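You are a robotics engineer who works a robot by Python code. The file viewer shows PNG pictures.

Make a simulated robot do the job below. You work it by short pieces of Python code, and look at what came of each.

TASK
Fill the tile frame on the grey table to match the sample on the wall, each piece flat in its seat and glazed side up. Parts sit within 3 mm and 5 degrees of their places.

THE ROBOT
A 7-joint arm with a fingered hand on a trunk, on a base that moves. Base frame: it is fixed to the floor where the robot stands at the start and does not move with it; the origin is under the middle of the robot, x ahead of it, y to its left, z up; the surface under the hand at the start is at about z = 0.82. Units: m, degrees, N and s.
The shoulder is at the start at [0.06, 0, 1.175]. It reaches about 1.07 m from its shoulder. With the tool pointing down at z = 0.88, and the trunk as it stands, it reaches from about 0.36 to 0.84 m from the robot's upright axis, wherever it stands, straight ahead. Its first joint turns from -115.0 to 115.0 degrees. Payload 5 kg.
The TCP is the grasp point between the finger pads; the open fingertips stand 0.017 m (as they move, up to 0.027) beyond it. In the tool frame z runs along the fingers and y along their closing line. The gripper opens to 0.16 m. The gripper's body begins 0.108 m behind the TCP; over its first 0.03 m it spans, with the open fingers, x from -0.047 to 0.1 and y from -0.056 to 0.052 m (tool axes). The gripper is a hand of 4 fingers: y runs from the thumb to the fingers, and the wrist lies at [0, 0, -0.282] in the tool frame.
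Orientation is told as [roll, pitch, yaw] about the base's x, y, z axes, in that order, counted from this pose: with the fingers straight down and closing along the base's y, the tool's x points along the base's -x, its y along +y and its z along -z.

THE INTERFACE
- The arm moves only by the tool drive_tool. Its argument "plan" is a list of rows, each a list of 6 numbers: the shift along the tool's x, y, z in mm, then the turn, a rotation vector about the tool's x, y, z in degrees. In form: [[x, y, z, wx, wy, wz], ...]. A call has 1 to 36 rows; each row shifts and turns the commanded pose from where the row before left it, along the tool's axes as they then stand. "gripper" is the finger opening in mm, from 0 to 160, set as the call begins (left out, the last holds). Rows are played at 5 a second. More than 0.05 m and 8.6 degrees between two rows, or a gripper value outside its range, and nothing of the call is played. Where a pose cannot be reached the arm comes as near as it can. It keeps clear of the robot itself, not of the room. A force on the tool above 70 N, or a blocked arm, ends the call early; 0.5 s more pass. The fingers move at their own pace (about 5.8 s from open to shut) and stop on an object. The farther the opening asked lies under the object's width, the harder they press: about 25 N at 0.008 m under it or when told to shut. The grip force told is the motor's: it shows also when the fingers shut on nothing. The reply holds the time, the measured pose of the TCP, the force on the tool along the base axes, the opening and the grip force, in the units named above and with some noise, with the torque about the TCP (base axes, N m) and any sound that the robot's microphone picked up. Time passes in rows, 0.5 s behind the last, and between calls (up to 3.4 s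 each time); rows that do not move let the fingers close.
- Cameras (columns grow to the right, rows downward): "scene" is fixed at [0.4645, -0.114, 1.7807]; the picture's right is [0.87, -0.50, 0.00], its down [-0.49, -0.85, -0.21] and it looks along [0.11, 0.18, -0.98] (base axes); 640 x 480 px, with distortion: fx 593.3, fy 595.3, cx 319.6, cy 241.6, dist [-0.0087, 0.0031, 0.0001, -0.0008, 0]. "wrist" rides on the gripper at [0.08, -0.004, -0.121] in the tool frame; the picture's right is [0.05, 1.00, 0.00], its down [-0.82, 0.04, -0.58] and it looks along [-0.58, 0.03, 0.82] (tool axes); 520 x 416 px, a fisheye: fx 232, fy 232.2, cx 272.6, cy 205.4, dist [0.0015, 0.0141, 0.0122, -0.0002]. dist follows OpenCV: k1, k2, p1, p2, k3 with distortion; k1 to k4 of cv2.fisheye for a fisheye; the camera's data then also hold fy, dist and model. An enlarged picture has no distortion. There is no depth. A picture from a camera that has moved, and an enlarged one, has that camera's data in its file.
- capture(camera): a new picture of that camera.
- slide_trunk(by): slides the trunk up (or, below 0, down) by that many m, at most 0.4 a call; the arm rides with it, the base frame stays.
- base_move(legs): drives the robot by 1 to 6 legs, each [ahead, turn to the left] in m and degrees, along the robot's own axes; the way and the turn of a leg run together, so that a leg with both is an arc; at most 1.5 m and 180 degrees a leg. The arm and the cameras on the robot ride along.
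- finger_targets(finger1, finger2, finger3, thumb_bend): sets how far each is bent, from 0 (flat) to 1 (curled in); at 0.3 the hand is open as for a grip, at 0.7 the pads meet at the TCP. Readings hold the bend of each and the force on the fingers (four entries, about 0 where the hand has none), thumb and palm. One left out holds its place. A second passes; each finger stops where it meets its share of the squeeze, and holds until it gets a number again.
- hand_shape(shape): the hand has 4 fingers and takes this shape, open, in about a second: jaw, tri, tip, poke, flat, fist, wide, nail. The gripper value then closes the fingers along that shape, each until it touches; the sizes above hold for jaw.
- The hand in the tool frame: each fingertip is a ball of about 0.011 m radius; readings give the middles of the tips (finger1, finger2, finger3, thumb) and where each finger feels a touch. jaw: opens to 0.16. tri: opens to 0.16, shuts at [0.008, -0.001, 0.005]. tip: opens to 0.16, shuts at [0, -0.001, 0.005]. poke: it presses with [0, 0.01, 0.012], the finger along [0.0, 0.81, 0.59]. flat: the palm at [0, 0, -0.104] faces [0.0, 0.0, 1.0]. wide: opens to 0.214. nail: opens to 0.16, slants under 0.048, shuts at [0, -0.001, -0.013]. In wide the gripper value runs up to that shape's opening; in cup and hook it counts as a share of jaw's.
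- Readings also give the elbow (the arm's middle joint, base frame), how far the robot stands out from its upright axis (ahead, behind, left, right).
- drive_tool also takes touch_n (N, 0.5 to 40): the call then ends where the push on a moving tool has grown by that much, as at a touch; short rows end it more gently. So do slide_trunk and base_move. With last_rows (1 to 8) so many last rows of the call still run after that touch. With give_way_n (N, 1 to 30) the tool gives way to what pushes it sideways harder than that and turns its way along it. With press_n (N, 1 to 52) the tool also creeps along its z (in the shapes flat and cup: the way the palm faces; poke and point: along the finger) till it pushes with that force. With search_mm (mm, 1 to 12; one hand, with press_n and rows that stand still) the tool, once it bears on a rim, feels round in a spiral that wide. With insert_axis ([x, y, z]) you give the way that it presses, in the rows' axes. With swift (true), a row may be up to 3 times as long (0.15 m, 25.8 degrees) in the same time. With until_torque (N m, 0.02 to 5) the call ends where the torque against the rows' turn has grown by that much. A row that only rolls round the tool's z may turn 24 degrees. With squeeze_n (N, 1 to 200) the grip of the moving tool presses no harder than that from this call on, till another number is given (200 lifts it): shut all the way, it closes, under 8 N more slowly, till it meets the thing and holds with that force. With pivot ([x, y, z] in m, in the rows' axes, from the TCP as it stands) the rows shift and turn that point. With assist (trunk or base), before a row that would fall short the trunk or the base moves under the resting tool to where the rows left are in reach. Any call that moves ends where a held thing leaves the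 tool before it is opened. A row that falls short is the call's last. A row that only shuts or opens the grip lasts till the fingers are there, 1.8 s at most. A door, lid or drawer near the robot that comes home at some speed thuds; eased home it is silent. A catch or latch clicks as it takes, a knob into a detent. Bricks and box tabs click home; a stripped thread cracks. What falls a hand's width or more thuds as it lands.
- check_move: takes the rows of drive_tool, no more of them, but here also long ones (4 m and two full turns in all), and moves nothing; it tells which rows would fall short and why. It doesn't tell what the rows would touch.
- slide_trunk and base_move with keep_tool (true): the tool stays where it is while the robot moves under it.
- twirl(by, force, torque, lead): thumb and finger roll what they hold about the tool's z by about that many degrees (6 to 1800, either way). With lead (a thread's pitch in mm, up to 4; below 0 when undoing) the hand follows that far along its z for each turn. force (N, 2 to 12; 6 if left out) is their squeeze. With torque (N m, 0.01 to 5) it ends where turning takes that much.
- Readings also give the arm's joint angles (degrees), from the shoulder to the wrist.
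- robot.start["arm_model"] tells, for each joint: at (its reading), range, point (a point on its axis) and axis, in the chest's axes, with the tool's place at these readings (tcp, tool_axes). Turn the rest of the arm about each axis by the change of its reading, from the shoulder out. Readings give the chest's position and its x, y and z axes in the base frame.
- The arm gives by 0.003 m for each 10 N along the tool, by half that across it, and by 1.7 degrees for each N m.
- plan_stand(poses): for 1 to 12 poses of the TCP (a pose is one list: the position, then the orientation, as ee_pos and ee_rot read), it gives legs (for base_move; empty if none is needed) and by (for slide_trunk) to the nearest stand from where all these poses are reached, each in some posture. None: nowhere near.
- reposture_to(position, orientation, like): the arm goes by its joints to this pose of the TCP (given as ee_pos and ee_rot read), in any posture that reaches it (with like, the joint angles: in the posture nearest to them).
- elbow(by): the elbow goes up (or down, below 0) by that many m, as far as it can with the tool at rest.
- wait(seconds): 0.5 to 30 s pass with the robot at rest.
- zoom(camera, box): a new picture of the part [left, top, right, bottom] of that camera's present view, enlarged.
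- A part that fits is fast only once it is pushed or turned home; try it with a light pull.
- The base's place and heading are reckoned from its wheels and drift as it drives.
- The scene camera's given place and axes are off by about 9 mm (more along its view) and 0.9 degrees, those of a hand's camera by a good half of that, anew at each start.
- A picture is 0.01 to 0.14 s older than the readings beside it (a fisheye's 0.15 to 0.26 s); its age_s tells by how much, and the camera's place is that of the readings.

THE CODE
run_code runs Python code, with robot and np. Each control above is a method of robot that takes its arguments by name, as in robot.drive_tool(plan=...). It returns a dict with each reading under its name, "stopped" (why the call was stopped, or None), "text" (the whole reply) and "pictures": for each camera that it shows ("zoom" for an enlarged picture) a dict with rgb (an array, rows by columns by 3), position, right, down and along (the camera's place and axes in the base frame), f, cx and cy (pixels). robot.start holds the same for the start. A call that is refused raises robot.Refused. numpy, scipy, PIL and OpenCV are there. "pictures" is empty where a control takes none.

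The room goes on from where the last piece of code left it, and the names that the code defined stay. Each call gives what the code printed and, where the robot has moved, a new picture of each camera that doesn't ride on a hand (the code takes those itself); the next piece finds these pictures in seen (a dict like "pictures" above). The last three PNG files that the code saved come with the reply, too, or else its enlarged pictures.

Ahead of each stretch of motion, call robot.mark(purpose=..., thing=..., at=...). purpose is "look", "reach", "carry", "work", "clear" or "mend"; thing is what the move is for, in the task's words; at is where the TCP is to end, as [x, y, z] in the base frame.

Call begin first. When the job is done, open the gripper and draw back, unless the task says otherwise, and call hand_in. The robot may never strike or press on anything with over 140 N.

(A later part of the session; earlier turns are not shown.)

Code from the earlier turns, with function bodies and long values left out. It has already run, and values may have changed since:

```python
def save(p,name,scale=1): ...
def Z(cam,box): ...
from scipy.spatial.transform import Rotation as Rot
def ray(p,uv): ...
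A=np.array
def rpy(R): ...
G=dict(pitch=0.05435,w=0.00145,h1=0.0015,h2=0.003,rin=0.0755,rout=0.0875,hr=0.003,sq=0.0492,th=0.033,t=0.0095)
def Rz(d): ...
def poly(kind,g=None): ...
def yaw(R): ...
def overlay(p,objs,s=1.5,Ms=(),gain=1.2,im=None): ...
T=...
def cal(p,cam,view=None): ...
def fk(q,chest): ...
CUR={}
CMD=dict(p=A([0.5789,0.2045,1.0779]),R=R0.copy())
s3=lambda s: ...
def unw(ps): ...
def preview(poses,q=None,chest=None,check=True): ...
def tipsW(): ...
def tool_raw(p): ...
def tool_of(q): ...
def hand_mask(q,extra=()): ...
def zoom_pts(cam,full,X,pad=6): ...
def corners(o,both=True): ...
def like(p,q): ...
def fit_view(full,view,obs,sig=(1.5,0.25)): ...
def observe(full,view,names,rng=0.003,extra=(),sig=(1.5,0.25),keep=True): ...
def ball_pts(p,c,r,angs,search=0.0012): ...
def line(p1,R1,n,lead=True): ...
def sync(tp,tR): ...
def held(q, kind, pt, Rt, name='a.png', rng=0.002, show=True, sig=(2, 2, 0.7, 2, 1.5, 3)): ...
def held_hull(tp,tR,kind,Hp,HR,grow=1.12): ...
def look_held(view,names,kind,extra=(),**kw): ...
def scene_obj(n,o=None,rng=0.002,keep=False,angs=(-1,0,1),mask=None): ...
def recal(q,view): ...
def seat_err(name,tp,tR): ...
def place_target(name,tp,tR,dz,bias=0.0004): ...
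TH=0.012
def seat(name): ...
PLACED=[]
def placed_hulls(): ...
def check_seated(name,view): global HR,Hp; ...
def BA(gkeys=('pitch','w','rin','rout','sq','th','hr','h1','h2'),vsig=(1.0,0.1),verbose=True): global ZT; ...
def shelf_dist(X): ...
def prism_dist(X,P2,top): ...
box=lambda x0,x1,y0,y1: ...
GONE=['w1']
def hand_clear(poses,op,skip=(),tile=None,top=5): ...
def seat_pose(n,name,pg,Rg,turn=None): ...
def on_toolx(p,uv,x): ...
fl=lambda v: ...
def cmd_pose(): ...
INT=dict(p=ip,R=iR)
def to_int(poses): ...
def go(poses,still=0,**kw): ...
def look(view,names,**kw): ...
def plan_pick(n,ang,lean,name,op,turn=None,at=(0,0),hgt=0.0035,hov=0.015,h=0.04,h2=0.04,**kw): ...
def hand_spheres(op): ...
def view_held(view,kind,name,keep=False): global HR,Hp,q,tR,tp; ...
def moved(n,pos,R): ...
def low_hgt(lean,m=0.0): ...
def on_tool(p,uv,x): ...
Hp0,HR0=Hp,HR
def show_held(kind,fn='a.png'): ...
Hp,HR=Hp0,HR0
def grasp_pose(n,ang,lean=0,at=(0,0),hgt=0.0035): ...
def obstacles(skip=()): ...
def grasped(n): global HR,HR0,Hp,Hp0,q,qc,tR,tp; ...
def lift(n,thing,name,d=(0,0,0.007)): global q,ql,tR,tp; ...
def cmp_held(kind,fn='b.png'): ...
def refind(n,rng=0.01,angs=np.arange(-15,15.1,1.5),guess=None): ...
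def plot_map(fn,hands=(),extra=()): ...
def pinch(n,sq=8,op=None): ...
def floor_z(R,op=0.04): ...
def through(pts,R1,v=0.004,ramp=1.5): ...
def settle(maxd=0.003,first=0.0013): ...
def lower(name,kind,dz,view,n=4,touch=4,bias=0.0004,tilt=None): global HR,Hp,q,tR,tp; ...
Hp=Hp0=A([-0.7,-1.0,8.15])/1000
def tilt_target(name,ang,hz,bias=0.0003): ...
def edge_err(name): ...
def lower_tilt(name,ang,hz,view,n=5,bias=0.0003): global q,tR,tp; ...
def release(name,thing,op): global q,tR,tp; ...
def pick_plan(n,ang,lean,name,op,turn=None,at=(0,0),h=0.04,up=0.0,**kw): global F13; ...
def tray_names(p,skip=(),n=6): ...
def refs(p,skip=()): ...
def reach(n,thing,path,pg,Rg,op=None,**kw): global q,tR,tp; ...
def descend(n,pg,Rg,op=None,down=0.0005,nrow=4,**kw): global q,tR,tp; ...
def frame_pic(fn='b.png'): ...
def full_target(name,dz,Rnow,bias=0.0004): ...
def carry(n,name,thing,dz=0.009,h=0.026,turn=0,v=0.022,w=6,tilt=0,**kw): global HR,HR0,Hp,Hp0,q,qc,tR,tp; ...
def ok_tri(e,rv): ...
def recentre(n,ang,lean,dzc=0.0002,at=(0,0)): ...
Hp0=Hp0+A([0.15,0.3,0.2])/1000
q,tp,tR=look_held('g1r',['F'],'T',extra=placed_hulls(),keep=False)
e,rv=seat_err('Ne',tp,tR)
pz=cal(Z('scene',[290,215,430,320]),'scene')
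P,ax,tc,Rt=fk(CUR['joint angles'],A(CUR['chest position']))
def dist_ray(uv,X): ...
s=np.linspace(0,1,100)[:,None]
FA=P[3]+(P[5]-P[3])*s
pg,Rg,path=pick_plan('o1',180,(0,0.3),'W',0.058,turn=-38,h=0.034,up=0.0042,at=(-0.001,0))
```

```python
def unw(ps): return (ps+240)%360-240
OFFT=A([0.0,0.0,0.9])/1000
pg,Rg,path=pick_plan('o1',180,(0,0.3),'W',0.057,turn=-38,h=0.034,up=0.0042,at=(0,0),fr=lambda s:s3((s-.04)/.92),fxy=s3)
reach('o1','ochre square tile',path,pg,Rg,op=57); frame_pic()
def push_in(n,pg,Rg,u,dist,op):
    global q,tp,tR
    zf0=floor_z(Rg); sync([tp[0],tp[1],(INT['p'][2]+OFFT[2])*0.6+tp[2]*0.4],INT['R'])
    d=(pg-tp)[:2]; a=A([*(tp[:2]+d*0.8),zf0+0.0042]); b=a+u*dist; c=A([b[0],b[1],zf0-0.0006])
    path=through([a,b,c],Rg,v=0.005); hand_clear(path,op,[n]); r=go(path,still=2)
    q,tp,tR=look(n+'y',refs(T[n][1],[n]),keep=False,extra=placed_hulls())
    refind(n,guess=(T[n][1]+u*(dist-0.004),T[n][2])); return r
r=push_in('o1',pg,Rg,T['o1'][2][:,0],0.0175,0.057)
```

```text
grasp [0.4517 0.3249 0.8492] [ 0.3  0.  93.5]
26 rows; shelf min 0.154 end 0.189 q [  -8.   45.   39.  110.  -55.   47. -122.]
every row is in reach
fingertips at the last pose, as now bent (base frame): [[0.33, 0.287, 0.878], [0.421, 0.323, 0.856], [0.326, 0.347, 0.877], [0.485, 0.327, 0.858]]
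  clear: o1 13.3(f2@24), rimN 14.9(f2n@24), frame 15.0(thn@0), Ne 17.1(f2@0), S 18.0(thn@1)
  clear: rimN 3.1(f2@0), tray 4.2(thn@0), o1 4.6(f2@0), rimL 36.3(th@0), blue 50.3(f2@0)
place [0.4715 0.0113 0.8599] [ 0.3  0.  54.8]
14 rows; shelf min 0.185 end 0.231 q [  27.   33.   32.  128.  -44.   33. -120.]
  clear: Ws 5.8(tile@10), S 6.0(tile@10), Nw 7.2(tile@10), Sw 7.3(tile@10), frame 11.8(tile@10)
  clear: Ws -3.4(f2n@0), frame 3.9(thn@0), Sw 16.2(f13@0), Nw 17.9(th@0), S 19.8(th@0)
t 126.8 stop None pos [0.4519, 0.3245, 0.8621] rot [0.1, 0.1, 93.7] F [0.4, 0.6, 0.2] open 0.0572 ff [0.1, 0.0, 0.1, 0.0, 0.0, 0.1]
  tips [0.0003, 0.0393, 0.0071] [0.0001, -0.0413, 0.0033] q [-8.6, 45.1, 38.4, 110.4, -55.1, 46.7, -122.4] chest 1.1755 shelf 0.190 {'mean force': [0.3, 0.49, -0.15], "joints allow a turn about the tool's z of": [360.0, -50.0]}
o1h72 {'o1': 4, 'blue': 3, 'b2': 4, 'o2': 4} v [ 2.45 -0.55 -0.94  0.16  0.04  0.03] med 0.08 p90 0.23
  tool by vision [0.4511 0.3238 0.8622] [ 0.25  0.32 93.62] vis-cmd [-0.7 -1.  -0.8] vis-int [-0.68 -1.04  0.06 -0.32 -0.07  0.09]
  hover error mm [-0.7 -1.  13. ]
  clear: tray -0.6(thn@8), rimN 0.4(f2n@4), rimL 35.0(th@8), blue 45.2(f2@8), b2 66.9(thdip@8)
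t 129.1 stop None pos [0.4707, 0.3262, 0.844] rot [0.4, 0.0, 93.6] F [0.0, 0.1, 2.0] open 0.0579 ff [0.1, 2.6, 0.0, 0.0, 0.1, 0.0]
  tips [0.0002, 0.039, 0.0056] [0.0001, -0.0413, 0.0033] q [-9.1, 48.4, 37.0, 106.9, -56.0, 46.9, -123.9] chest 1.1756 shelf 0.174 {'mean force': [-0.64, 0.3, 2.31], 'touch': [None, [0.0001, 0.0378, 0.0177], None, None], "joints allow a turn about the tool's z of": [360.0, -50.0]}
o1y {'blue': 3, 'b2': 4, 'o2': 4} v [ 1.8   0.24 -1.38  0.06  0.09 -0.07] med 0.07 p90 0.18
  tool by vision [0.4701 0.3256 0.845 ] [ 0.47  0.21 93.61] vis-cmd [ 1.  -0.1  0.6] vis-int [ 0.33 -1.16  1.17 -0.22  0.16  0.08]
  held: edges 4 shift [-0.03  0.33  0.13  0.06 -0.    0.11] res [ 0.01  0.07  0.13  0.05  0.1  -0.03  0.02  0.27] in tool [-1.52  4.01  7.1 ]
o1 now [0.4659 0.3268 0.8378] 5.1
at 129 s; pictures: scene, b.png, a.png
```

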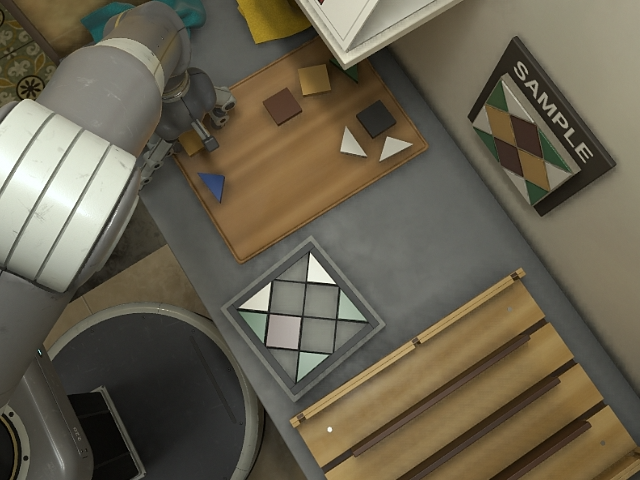

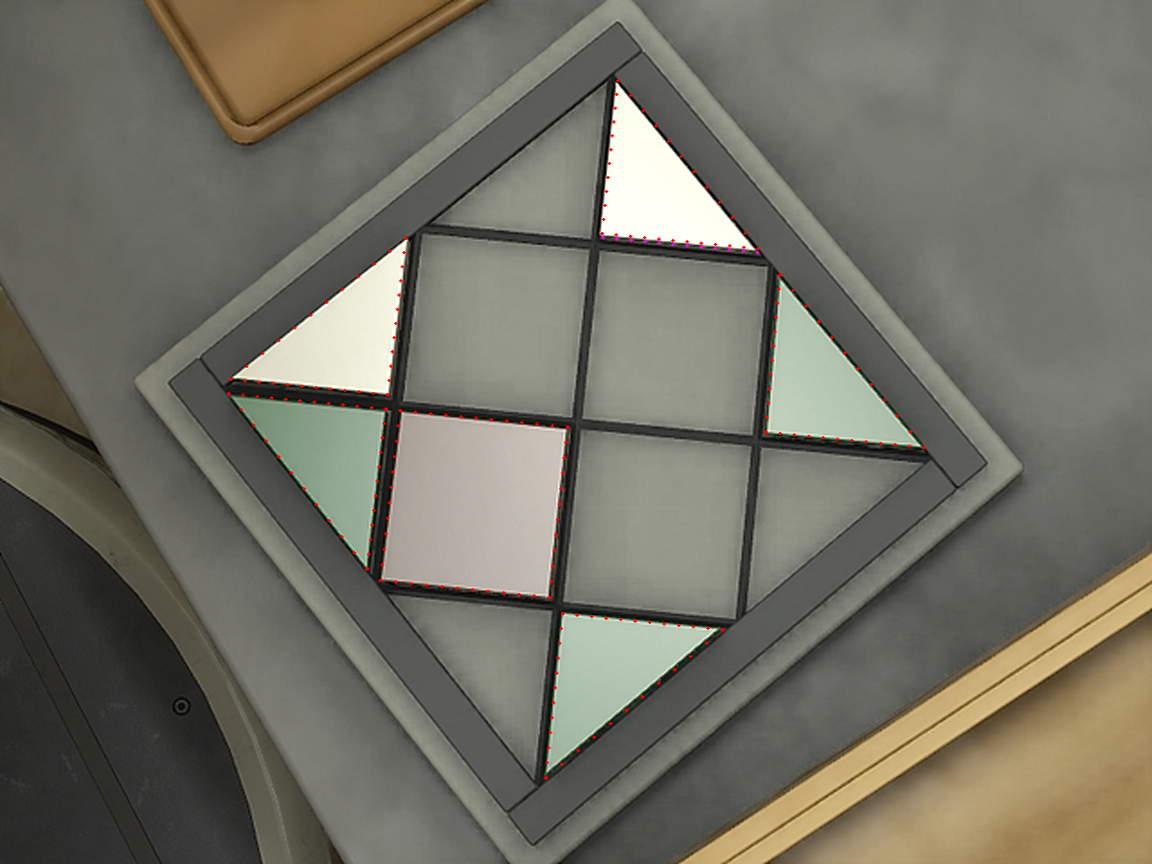

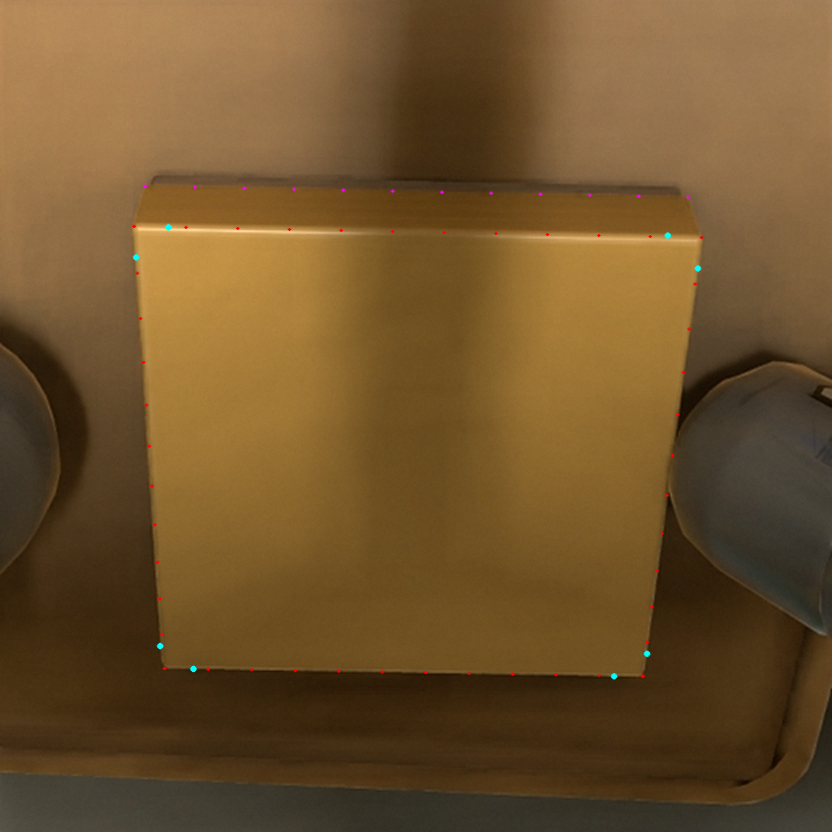

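```python
T['o1'][1]=T['o1'][1]+T['o1'][2][:,0]*0.004
ff=pinch('o1',7)
if ff[1]>3 and ff[4]>3: lift('o1','ochre square tile','W',d=(0,0,0.008))
```

```text
t 130.6 stop None pos [0.4708, 0.3261, 0.8439] rot [0.1, 0.0, 93.6] F [-0.8, 0.5, 1.9] open 0.0458 ff [0.1, 6.2, 0.1, 0.1, 7.1, 0.0]
  tips [-0.0003, 0.0328, 0.0061] [-0.0001, -0.0345, 0.0041] q [-9.3, 48.3, 36.8, 107.1, -56.2, 46.6, -123.5] chest 1.1756 shelf 0.176 {'mean force': [-0.43, 0.11, 3.2], 'touch': [None, [-0.0001, 0.026, 0.0067], None, [-0.0001, -0.0281, 0.0085]], "joints allow a turn about the tool's z of": [360.0, -50.0]}
[0.17, 0.59, 0.18, 0.58] 7.4
o1c {'blue': 3, 'b2': 4, 'o2': 4} v [ 2.31  0.02 -0.83 -0.    0.1   0.04] med 0.06 p90 0.18
  tool by vision [0.47   0.3254 0.8449] [ 0.22  0.19 93.67] vis-cmd [ 0.9 -0.4  0.5] vis-int [ 0.24 -1.41  1.1  -0.19 -0.09  0.14]
  held: edges 4 shift [ 0.19 -0.16  0.21  0.08  0.01  0.17] res [-0.    0.14  0.2   0.07  0.11 -0.01  0.07  0.21] in tool [-1.71 -0.26  6.92]
t 131.8 stop None pos [0.4722, 0.3277, 0.8522] rot [0.2, 0.2, 93.5] F [0.0, 0.5, -0.6] open 0.0458 ff [0.0, 6.3, 0.0, 0.0, 6.0, 0.0]
  tips [-0.0003, 0.0328, 0.0061] [-0.0001, -0.0345, 0.0041] q [-8.9, 47.7, 37.4, 106.9, -55.7, 47.5, -124.3] chest 1.1755 shelf 0.172 {'mean force': [0.31, 0.26, -0.5], 'touch': [None, [0.0001, 0.0248, 0.0063], None, [-0.0005, -0.0247, 0.0069]], "joints allow a turn about the tool's z of": [360.0, -50.0]}
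[0.23, 0.59, 0.26, 0.58]
o1l {'blue': 3, 'b2': 4, 'o2': 4} v [ 2.94  0.84 -0.6  -0.    0.04  0.1 ] med 0.07 p90 0.22
  tool by vision [0.4706 0.3262 0.852 ] [ 0.34  0.22 93.61] vis-cmd [ 0.6  0.9 -0.9] vis-int [ 0.87 -0.55  0.17 -0.22  0.03  0.08]
  held: edges 4 shift [ 0.36 -0.44  0.48 -0.19  0.71  0.04] res [-0.08  0.03  0.09 -0.03  0.05 -0.09 -0.04  0.12] in tool [-1.28 -0.62  6.45]
at 132 s; pictures: scene, a.png, b.png
```

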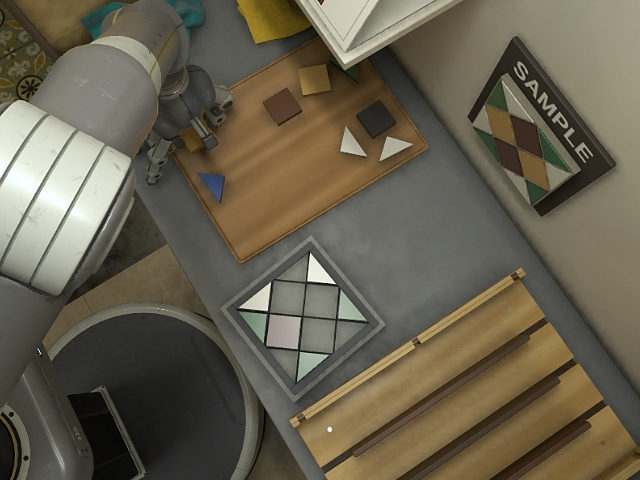

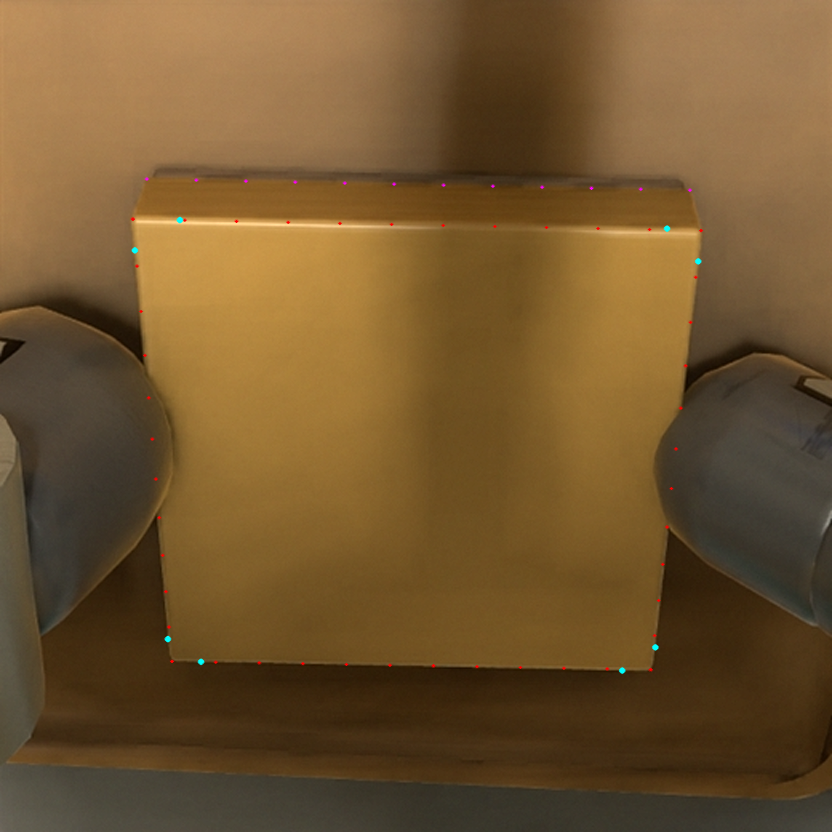

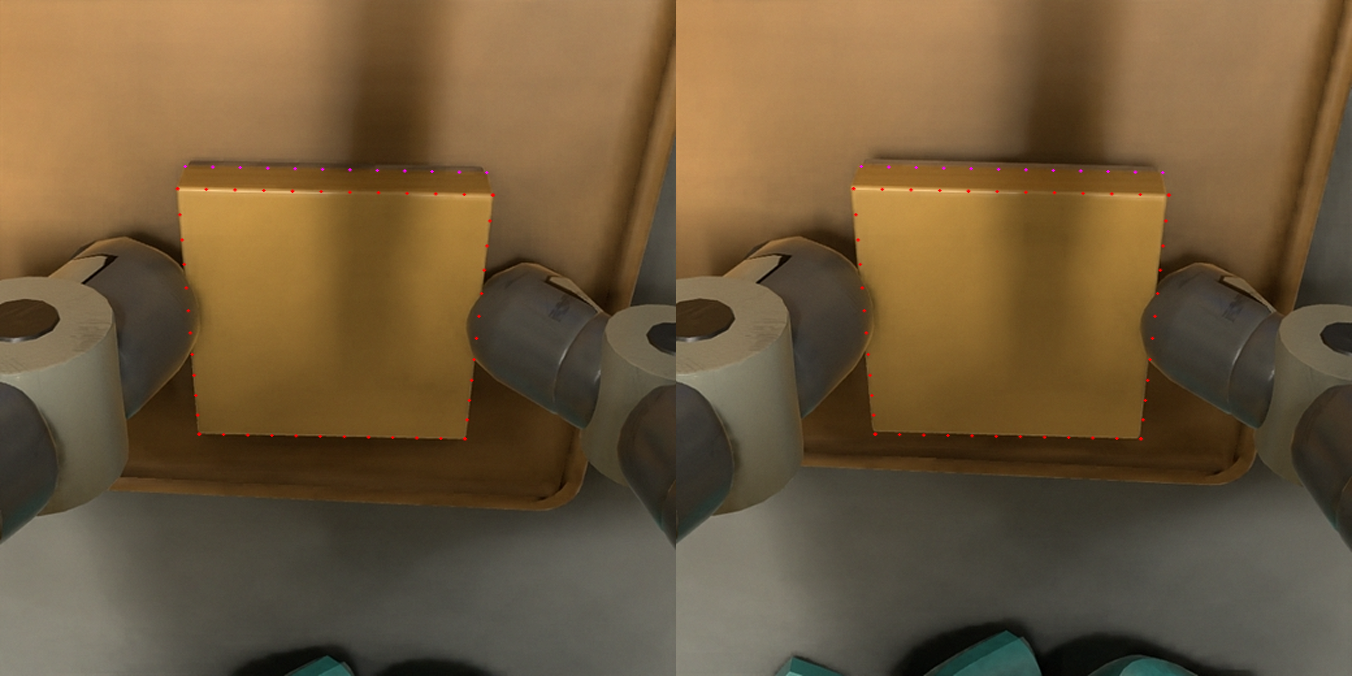

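```python
SEATK={}
def seat_al(name):
    sp,sR=seat(name); return sp,sR@Rz(90*SEATK.get(name,0))
def align_square(name,finger_dir):
    global HR0,HR
    k=int(np.argmax([(HR0@Rz(90*k))[1,0] for k in range(4)])); HR0=HR=HR0@Rz(90*k)
    SEATK[name]=round((finger_dir-yaw(seat(name)[1]))/90)
def tilt_target(name,ang,hz,bias=0.0003):
    sp,sR=seat_al(name); e=A([-(G['th'] if len(name)==2 else G['sq'])/2,0,-TH]); Rt=sR@Rot.from_euler('y',-ang,degrees=True).as_matrix()
    pos=sp+sR@(e+[bias,0,hz])-Rt@e; R1=Rt@HR.T; return pos-R1@Hp,R1
def edge_err(name):
    sp,sR=seat_al(name); Q=poly('T' if len(name)==2 else 'S')-[0,0,TH]; P=(Q@HR.T+Hp)@tR.T+tp; E=((P-sp)@sR-Q)*1000
    print('  bottom corners vs seat',E.round(1).tolist()); return E
def lower_tilt(name,ang,hz,view,n=2,bias=0.0003):
    global q,tp,tR
    kind='T' if len(name)==2 else 'S'; sync(tp,INT['R']); p1,R1=tilt_target(name,ang,hz,bias)
    dy=yaw(R1@tR.T); dy=dy-np.sign(dy)*0.2 if abs(dy)>0.5 else 0
    d=(p1-tp)[:2]; L=np.linalg.norm(d); p1[:2]=tp[:2]+d*max(0.6,1-0.0005/L); print('  correction',((p1-tp)*1000).round(2),round(dy,2))
    path=line(p1,Rz(dy)@INT['R'],n); hand_clear(path,0.029 if kind=='T' else 0.0445); go(path,still=3,touch_n=6)
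    q,tp,tR=look_held(view,['F'],kind,extra=placed_hulls(),keep=False); E=edge_err(name); show_held(kind); return E
Hp0=A([-1.6,-0.62,7.0])/1000; align_square('W',144.8); OFFS=A([0.8,1.5,0.4])/1000; F13=(0.096,0.005)
carry('o1','W','ochre square tile',dz=0.0075,tilt=9.5,h=0.03)
```

```text
19 rows; shelf min 0.156 end 0.224 q [  33.   39.   36.  121.  -39.   44. -133.]
  clear: frame 0.4(thn@16), S 4.2(tile@16), Ws 5.2(f2n@16), Nw 6.2(tile@15), Sw 7.2(tile@16)
t 136.3 stop None pos [0.4734, 0.0061, 0.8667] rot [9.5, 0.7, 53.2] F [-0.3, -0.7, -1.2] open 0.0461 ff [0.1, 6.2, 0.0, 0.1, 6.0, 0.1]
  tips [-0.0003, 0.0328, 0.0061] [-0.0001, -0.0345, 0.0041] q [33.2, 38.9, 35.7, 120.9, -39.2, 44.1, -133.3] chest 1.1755 shelf 0.226 {'mean force': [0.06, 0.29, -0.89], 'touch': [None, [0.0001, 0.0244, 0.0063], None, [0.0, -0.0242, 0.0067]], "joints allow a turn about the tool's z of": [360.0, -50.0]}
[0.27, 0.59, 0.27, 0.58] [[0.0296, 0.0933, 0.0039], [-0.0003, 0.0328, 0.0061], [-0.03, 0.0944, 0.005], [-0.0001, -0.0345, 0.0041]]
o1p76 {'F': 22} v [ 3.15  1.27 -0.91 -0.06  0.1   0.08] med 0.06 p90 0.30
  tool by vision [0.4736 0.0085 0.8662] [ 9.66  0.59 53.19] vis-cmd [ 0.4  0.2 -0.7] vis-int [ 1.25  1.73 -0.25 -0.07 -0.01 -0.03]
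  held: edges 4 shift [ 0.08  0.55  0.72  0.19 -0.56 -0.05] res [-0.   -0.    0.07  0.04 -0.04  0.03  0.07  0.04] in tool [-1.04 -0.56  6.29]
  vs seat W [ 0.44 -2.26 10.74] deg [ 9.45  0.05 -0.04]
  bottom corners vs seat [[-0.6, -0.4, 15.0], [0.1, -0.4, 6.9], [0.0, -0.4, 6.8], [-0.6, -0.4, 14.9]]
at 136 s; pictures: scene, a.png, b.png
```

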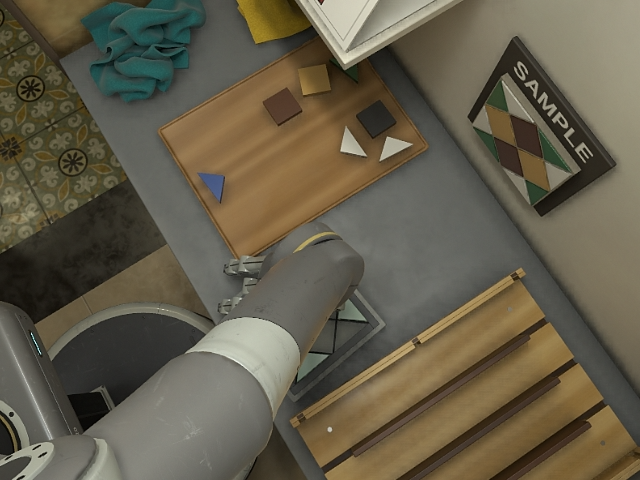

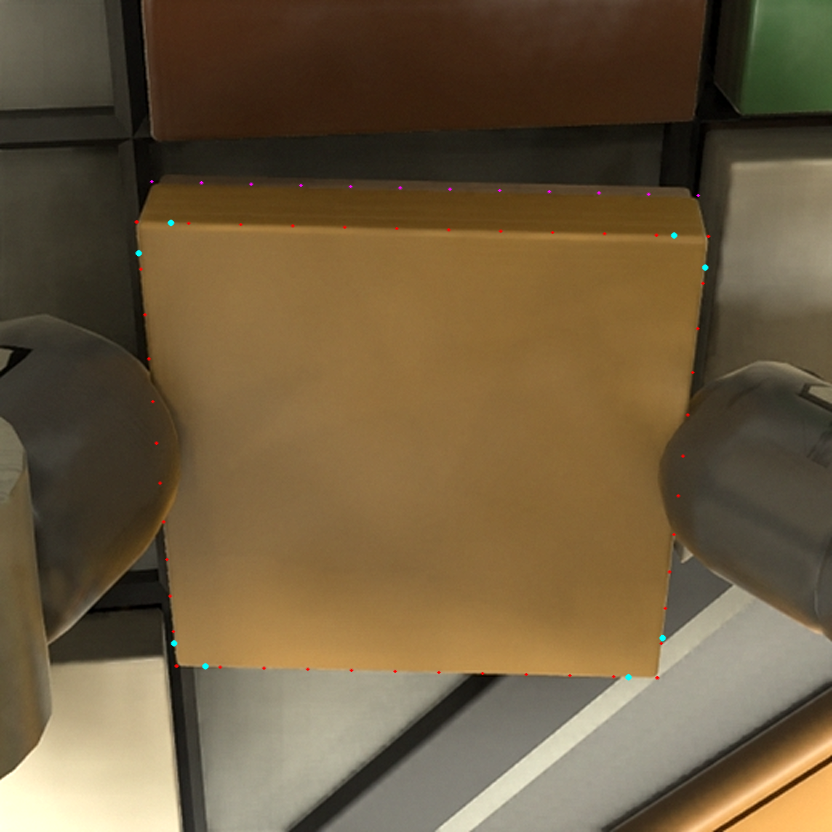

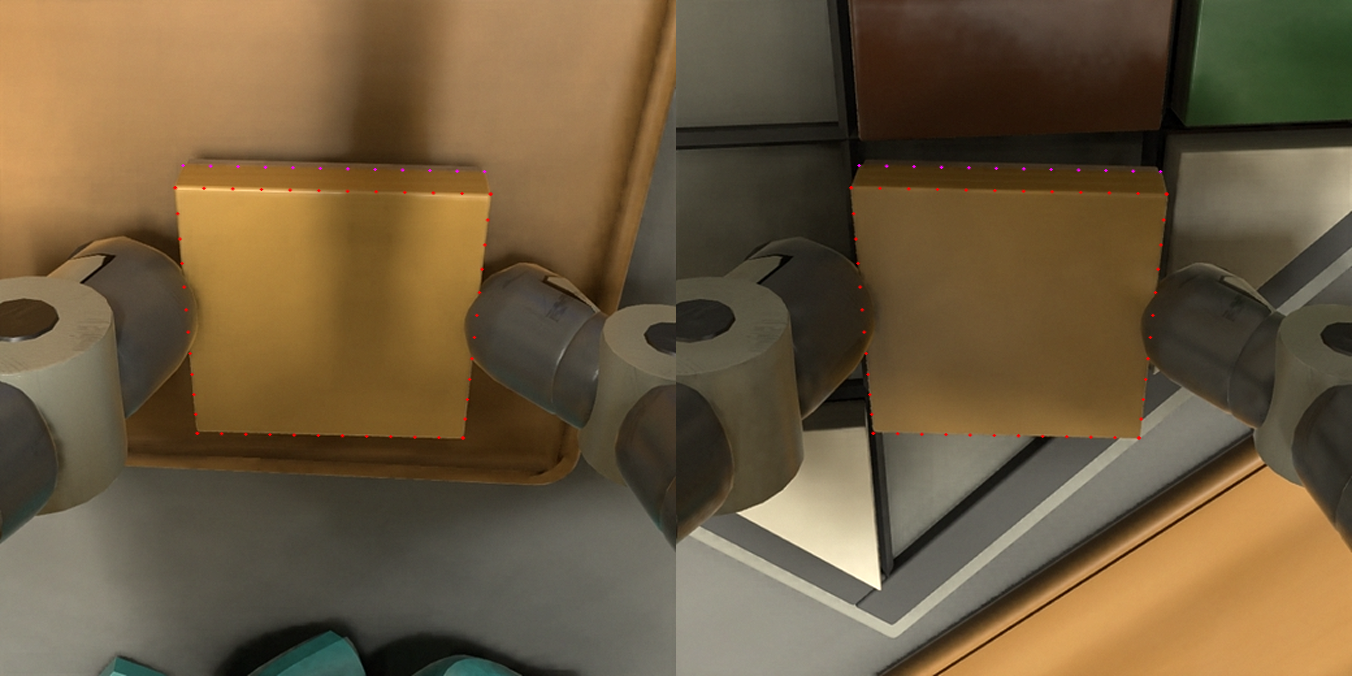

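```python
E=lower_tilt('W',9.5,0.0029,'o1q')
def ok_tilt(E,tri=False): lo=E[1:3]; return (lo[:,0]>(-0.45 if tri else -1.0)).all() and (lo[:,0]<1.1).all() and (abs(E[:,1])<1.1).all()
if ok_tilt(E): release('W','ochre square tile',55)
```

```text
correction [-0.27 -0.14 -3.95] 0
  clear: frame -4.0(thn@1), Ws 0.5(f2n@1), S 16.3(th@1), Nw 18.4(th@1), Sw 18.5(f13@1)
t 137.7 stop None pos [0.4728, 0.0057, 0.8622] rot [9.5, 0.7, 53.2] F [-1.0, -0.3, -1.6] open 0.0461 ff [0.1, 6.1, 0.0, 0.0, 6.0, 0.0]
  tips [-0.0003, 0.0328, 0.0061] [-0.0001, -0.0345, 0.0041] q [32.9, 39.3, 35.3, 120.8, -39.4, 43.5, -132.9] chest 1.1755 shelf 0.226 {'mean force': [0.09, -0.15, -0.61], 'touch': [None, [-0.0003, 0.0256, 0.0056], None, [0.0, -0.0251, 0.0072]], "joints allow a turn about the tool's z of": [360.0, -50.0]}
o1q {'F': 22} v [ 2.35  0.8  -0.17 -0.07  0.05  0.11] med 0.07 p90 0.28
  tool by vision [0.4734 0.0081 0.8622] [ 9.63  0.58 53.22] vis-cmd [ 0.1 -0.2 -0. ] vis-int [ 1.31  1.54 -0.3  -0.07 -0.04 -0.01]
  bottom corners vs seat [[-0.6, -0.1, 10.9], [0.0, -0.0, 2.9], [0.0, -0.0, 2.9], [-0.7, -0.1, 10.9]]
t 139.2 stop None pos [0.4728, 0.0056, 0.8623] rot [9.5, 0.7, 53.2] F [0.3, -0.1, 0.4] open 0.0551 ff [0.0, 0.0, 0.0, 0.1, 0.0, 0.0]
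  tips [-0.0002, 0.0375, 0.0059] [-0.0003, -0.0398, 0.0045] q [32.9, 39.3, 35.3, 120.8, -39.4, 43.6, -132.9] chest 1.1755 shelf 0.227 {'mean force': [0.05, -0.06, -0.11], "joints allow a turn about the tool's z of": [360.0, -50.0]}
Wv {'F': 23} v [ 2.32  0.74 -0.06 -0.06  0.05  0.12] med 0.06 p90 0.32
  tool by vision [0.4735 0.0081 0.8621] [ 9.64  0.59 53.21] vis-cmd [ 0.2 -0.2 -0.1] vis-int [ 1.4   1.54 -0.34 -0.07 -0.02 -0.02]
  held: edges 4 shift [-0.95 -0.41  0.84  0.28 -0.05  0.09] res [ 0.03 -0.01  0.01 -0.02 -0.02  0.04 -0.01 -0.  ] in tool [-0.55  0.28 13.12]
  vs seat W [-0.95 -0.41  0.84] deg [ 0.28 -0.05  0.09]
at 139 s; pictures: scene, a.png
```

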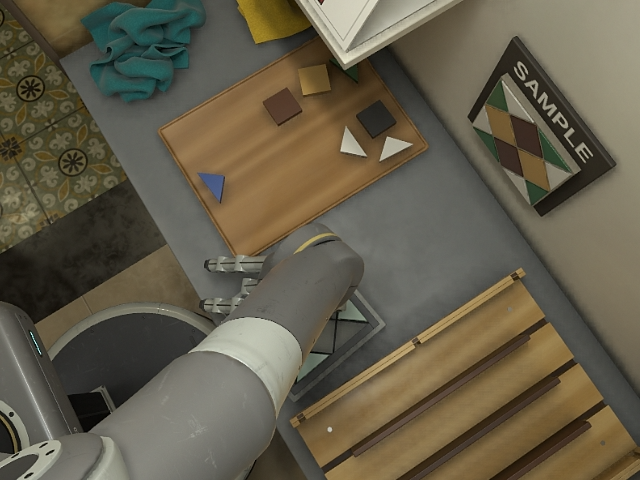

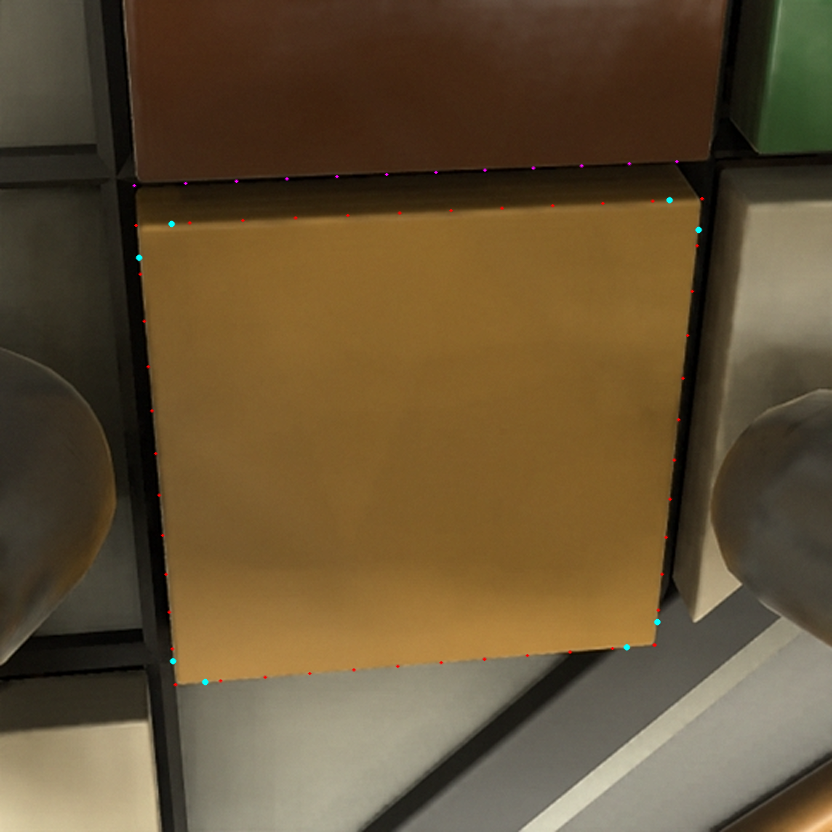

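```python
OFFT=A([-0.3,-0.3,0.7])/1000
pgh,Rgh,path=pick_plan('b2',90,(11,0.4),'N',0.056,turn=-38,h=0.034,ft=lambda s:s3(s/0.6))
pg,Rg=grasp_pose('b2',90,(7,0.4),(0,0),0); pg[2]=floor_z(Rg,0.056); qq=preview(path,check=False); preview([(pg,Rg),(pg+[-0.006,0,0.008],Rg)],qq,check=False); hand_clear([(pg,Rg)],0.056)
```

```text
grasp [0.6209 0.3022 0.8463] [  0.4 -11.    3.2]
15 rows; shelf min 0.078 end 0.080 q [-20.  47.  14.  94. -38.  38. -51.]
every row is in reach
fingertips at the last pose, as now bent (base frame): [[0.583, 0.422, 0.869], [0.62, 0.341, 0.858], [0.641, 0.428, 0.884], [0.624, 0.263, 0.859]]
  clear: b2 14.2(f2@13), frame 16.0(thn@0), W 16.1(th@0), yellow 17.8(f13@13), tray 18.0(thn@13)
  clear: yellow -0.2(f13@0), tray 0.0(thn@0), b2 3.3(f2@0), rimL 7.0(f13@0), o2 41.5(f2@0)
place [ 0.515  -0.0187  0.8569] [  0.4 -11.  -35.3]
15 rows; shelf min 0.082 end 0.233 q [ -2.  30.  -0. 128. -30.  17. -33.]
  clear: Nw 4.8(f2n@11), W 5.8(tile@11), Ne 5.8(tile@11), S 7.2(tile@11), frame 11.7(tile@11)
  clear: Nw -4.4(f2n@0), frame -0.3(thn@0), S 16.6(th@0), W 18.4(th@0), Ne 19.0(th@0)
15 rows; shelf min 0.078 end 0.080 q [-20.  47.  14.  94. -38.  38. -51.]
2 rows; shelf min 0.070 end 0.071 q [-18.  49.  17.  91. -37.  43. -56.]
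  clear: yellow -2.6(f13@0), tray 0.0(thn@0), b2 3.2(f2@0), rimL 7.8(f13@0), o2 41.5(f2@0)
at 139 s; pictures: scene
```

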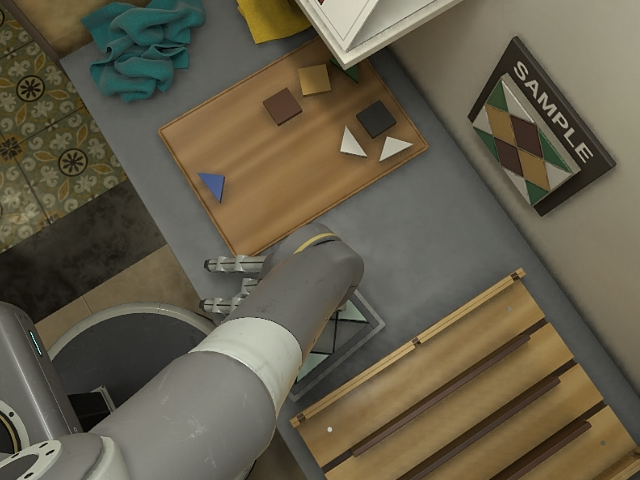

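```python
import inspect
print(len(path), pg, rpy(Rg))
print({k:(v[0],np.round(v[1],4)) for k,v in T.items() if k not in GONE})
print(PLACED)
```

```text
15 [0.6213 0.3023 0.846 ] [ 0.403  -6.9998  3.2061]
{'blue': ('T', array([0.4619, 0.2381, 0.8378])), 'w3': ('T', array([0.6831, 0.1833, 0.8378])), 'w4': ('T', array([0.7476, 0.1496, 0.8378])), 'g4': ('T', array([0.7606, 0.312 , 0.8378])), 'b2': ('S', array([0.6221, 0.3017, 0.8378])), 'o2': ('S', array([0.6931, 0.3166, 0.8378])), 'black': ('S', array([0.7496, 0.2029, 0.8378])), 'F': ('F', array([ 0.4784, -0.0262,  0.8364]))}
['Ws', 'Es', 'S', 'Sw', 'Nw', 'Ne', 'W']
at 139 s; pictures: none, as the robot has not moved
```

```python
frame_pic(); plot_map('a.png',[(pg,Rg,0.056)])
```

```text
at 139 s; pictures: b.png, a.png
```

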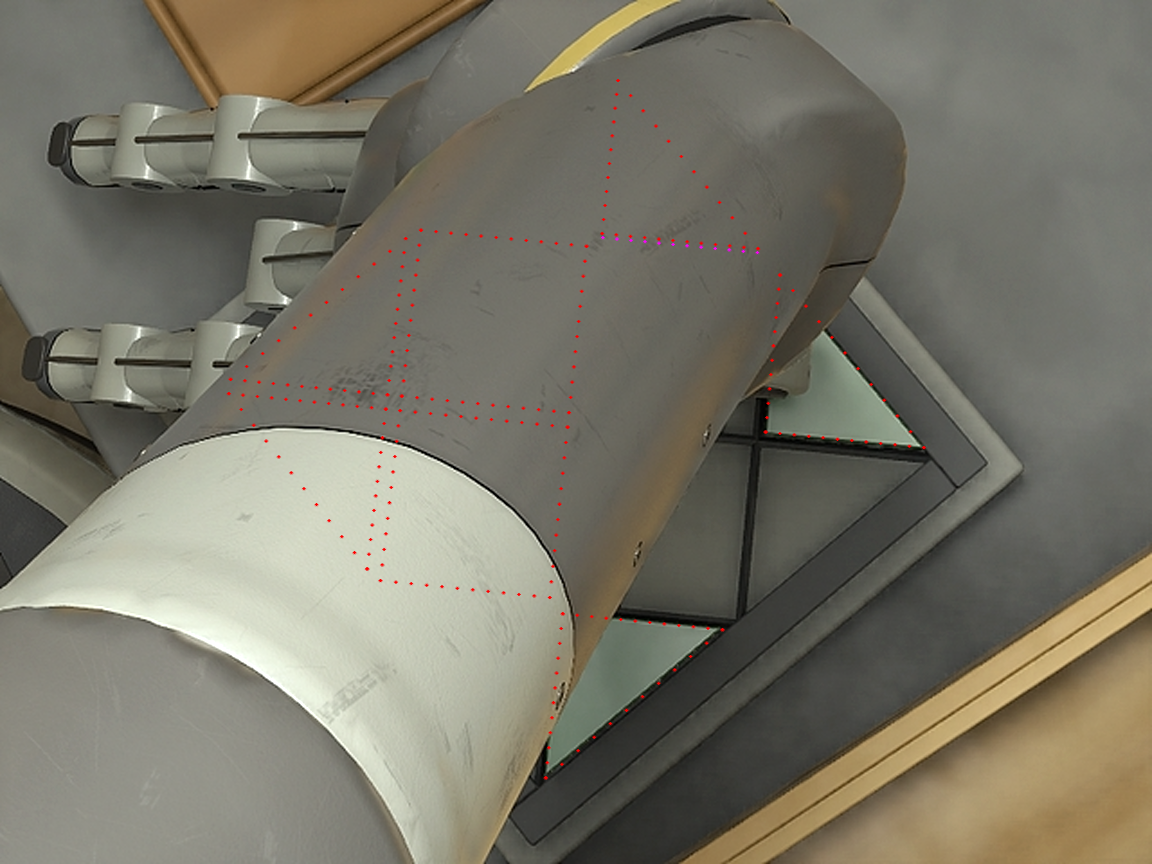

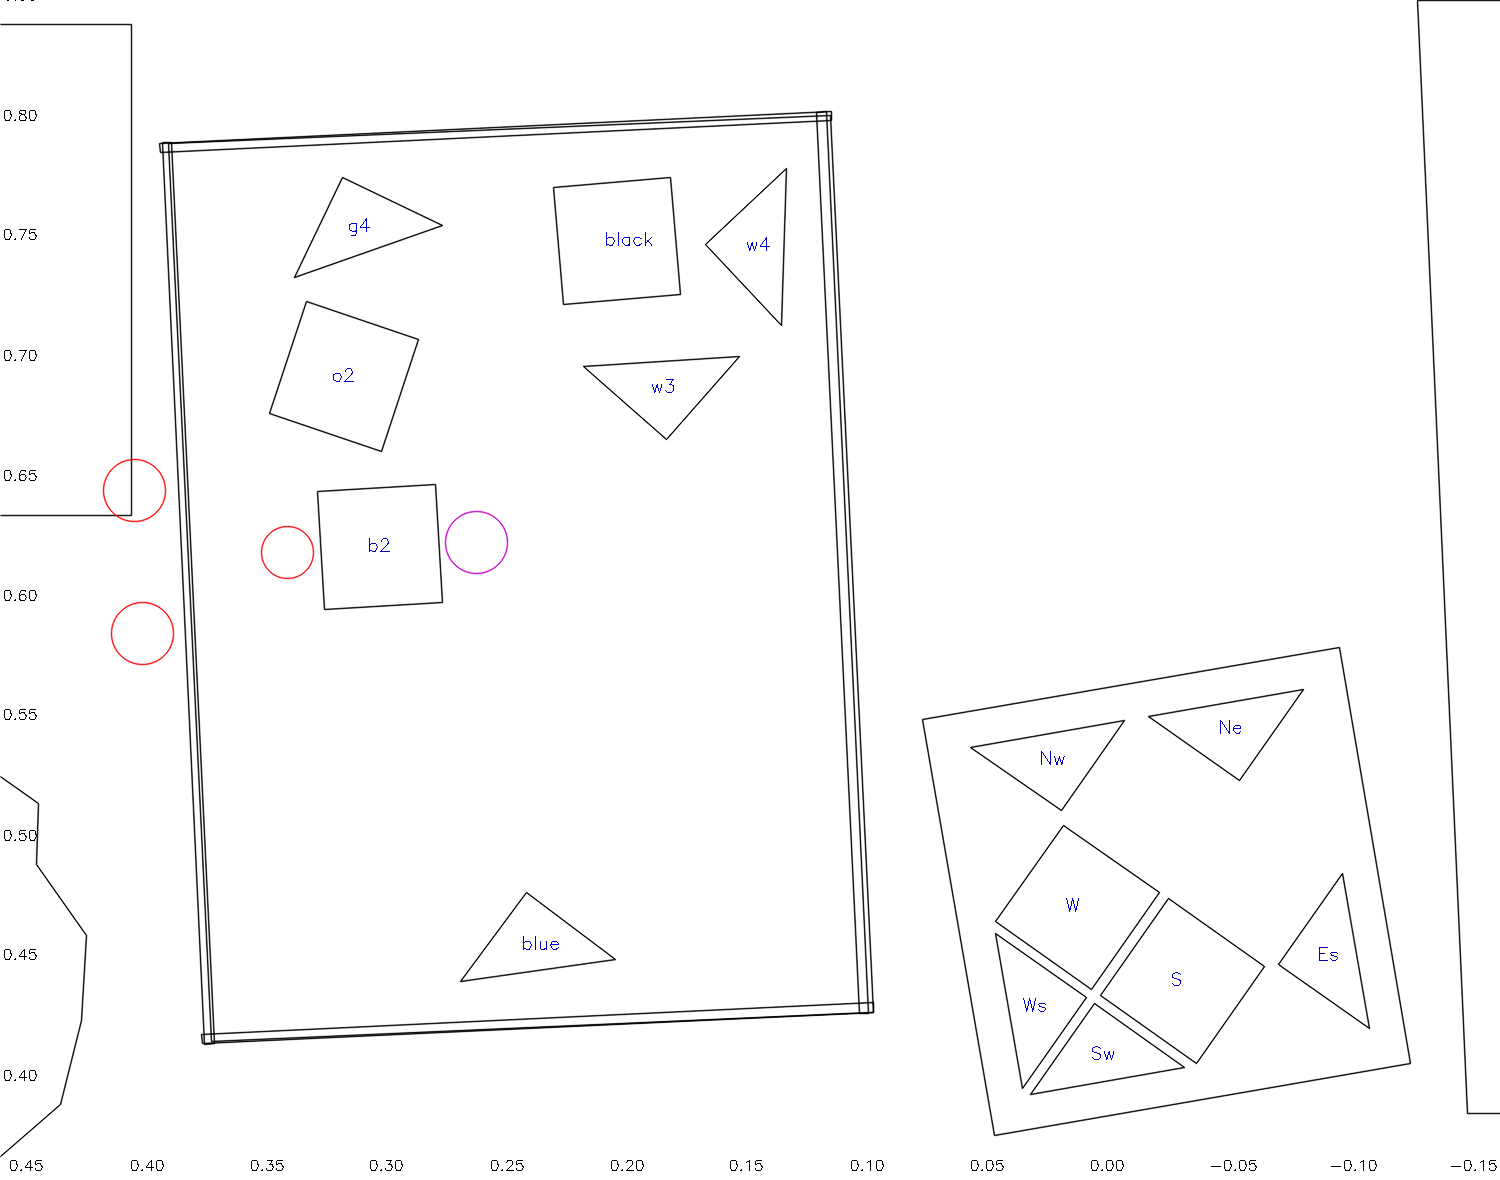

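```python
print(CMD['p'],INT['p'],path[0][0],path[-1][0]); preview(path); hand_clear(path[1:],0.056)
reach('b2','brown square tile',path,pg,Rg,op=58); frame_pic()
scene_obj('W',('S',*seat('W')))
w=robot.capture(camera='wrist')['pictures']['wrist']; save(overlay(like(w,q),[T[n] for n in ('b2','o2','g4','w3','w4','black')],2.2),'a.png')
```

```text
[0.4718 0.0063 0.8632] [0.4721 0.0066 0.8625] [0.472  0.0066 0.8691] [0.6209 0.3022 0.8643]
15 rows; shelf min 0.078 end 0.080 q [-20.  47.  14.  94. -38.  38. -51.]
every row is in reach
fingertips at the last pose, as now bent (base frame): [[0.583, 0.422, 0.869], [0.62, 0.341, 0.858], [0.641, 0.428, 0.884], [0.624, 0.263, 0.859]]
  clear: b2 14.2(f2@13), frame 16.0(thn@0), W 16.1(th@0), yellow 17.8(f13@13), tray 18.0(thn@13)
t 143.0 stop None pos [0.622, 0.3051, 0.864] rot [0.6, -11.0, 3.2] F [0.2, -0.1, 0.6] open 0.0581 ff [0.1, 0.0, 0.0, 0.1, 0.0, 0.1]
  tips [-0.0002, 0.0397, 0.0056] [-0.0005, -0.0419, 0.0035] q [-19.7, 47.0, 14.6, 93.7, -38.1, 38.3, -51.4] chest 1.1755 shelf 0.078 {'mean force': [-0.03, 0.0, 0.01], "joints allow a turn about the tool's z of": [300.0, -130.0]}
b2h79 {'b2': 4, 'o2': 4, 'g4': 3} v [ 0.21 -0.51 -1.08  0.06 -0.01  0.12] med 0.06 p90 0.10
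  tool by vision [0.6216 0.3042 0.8645] [  0.58 -10.95   3.07] vis-cmd [0.7 2.  0.2] vis-int [ 0.42  1.7   0.94  0.17  0.06 -0.07]
  hover error mm [ 0.3  2.  18.6]
  scene W 4 d mm [ 0.3  -1.02  0.  ] dyaw 0.03
at 143 s; pictures: scene, b.png, a.png
```

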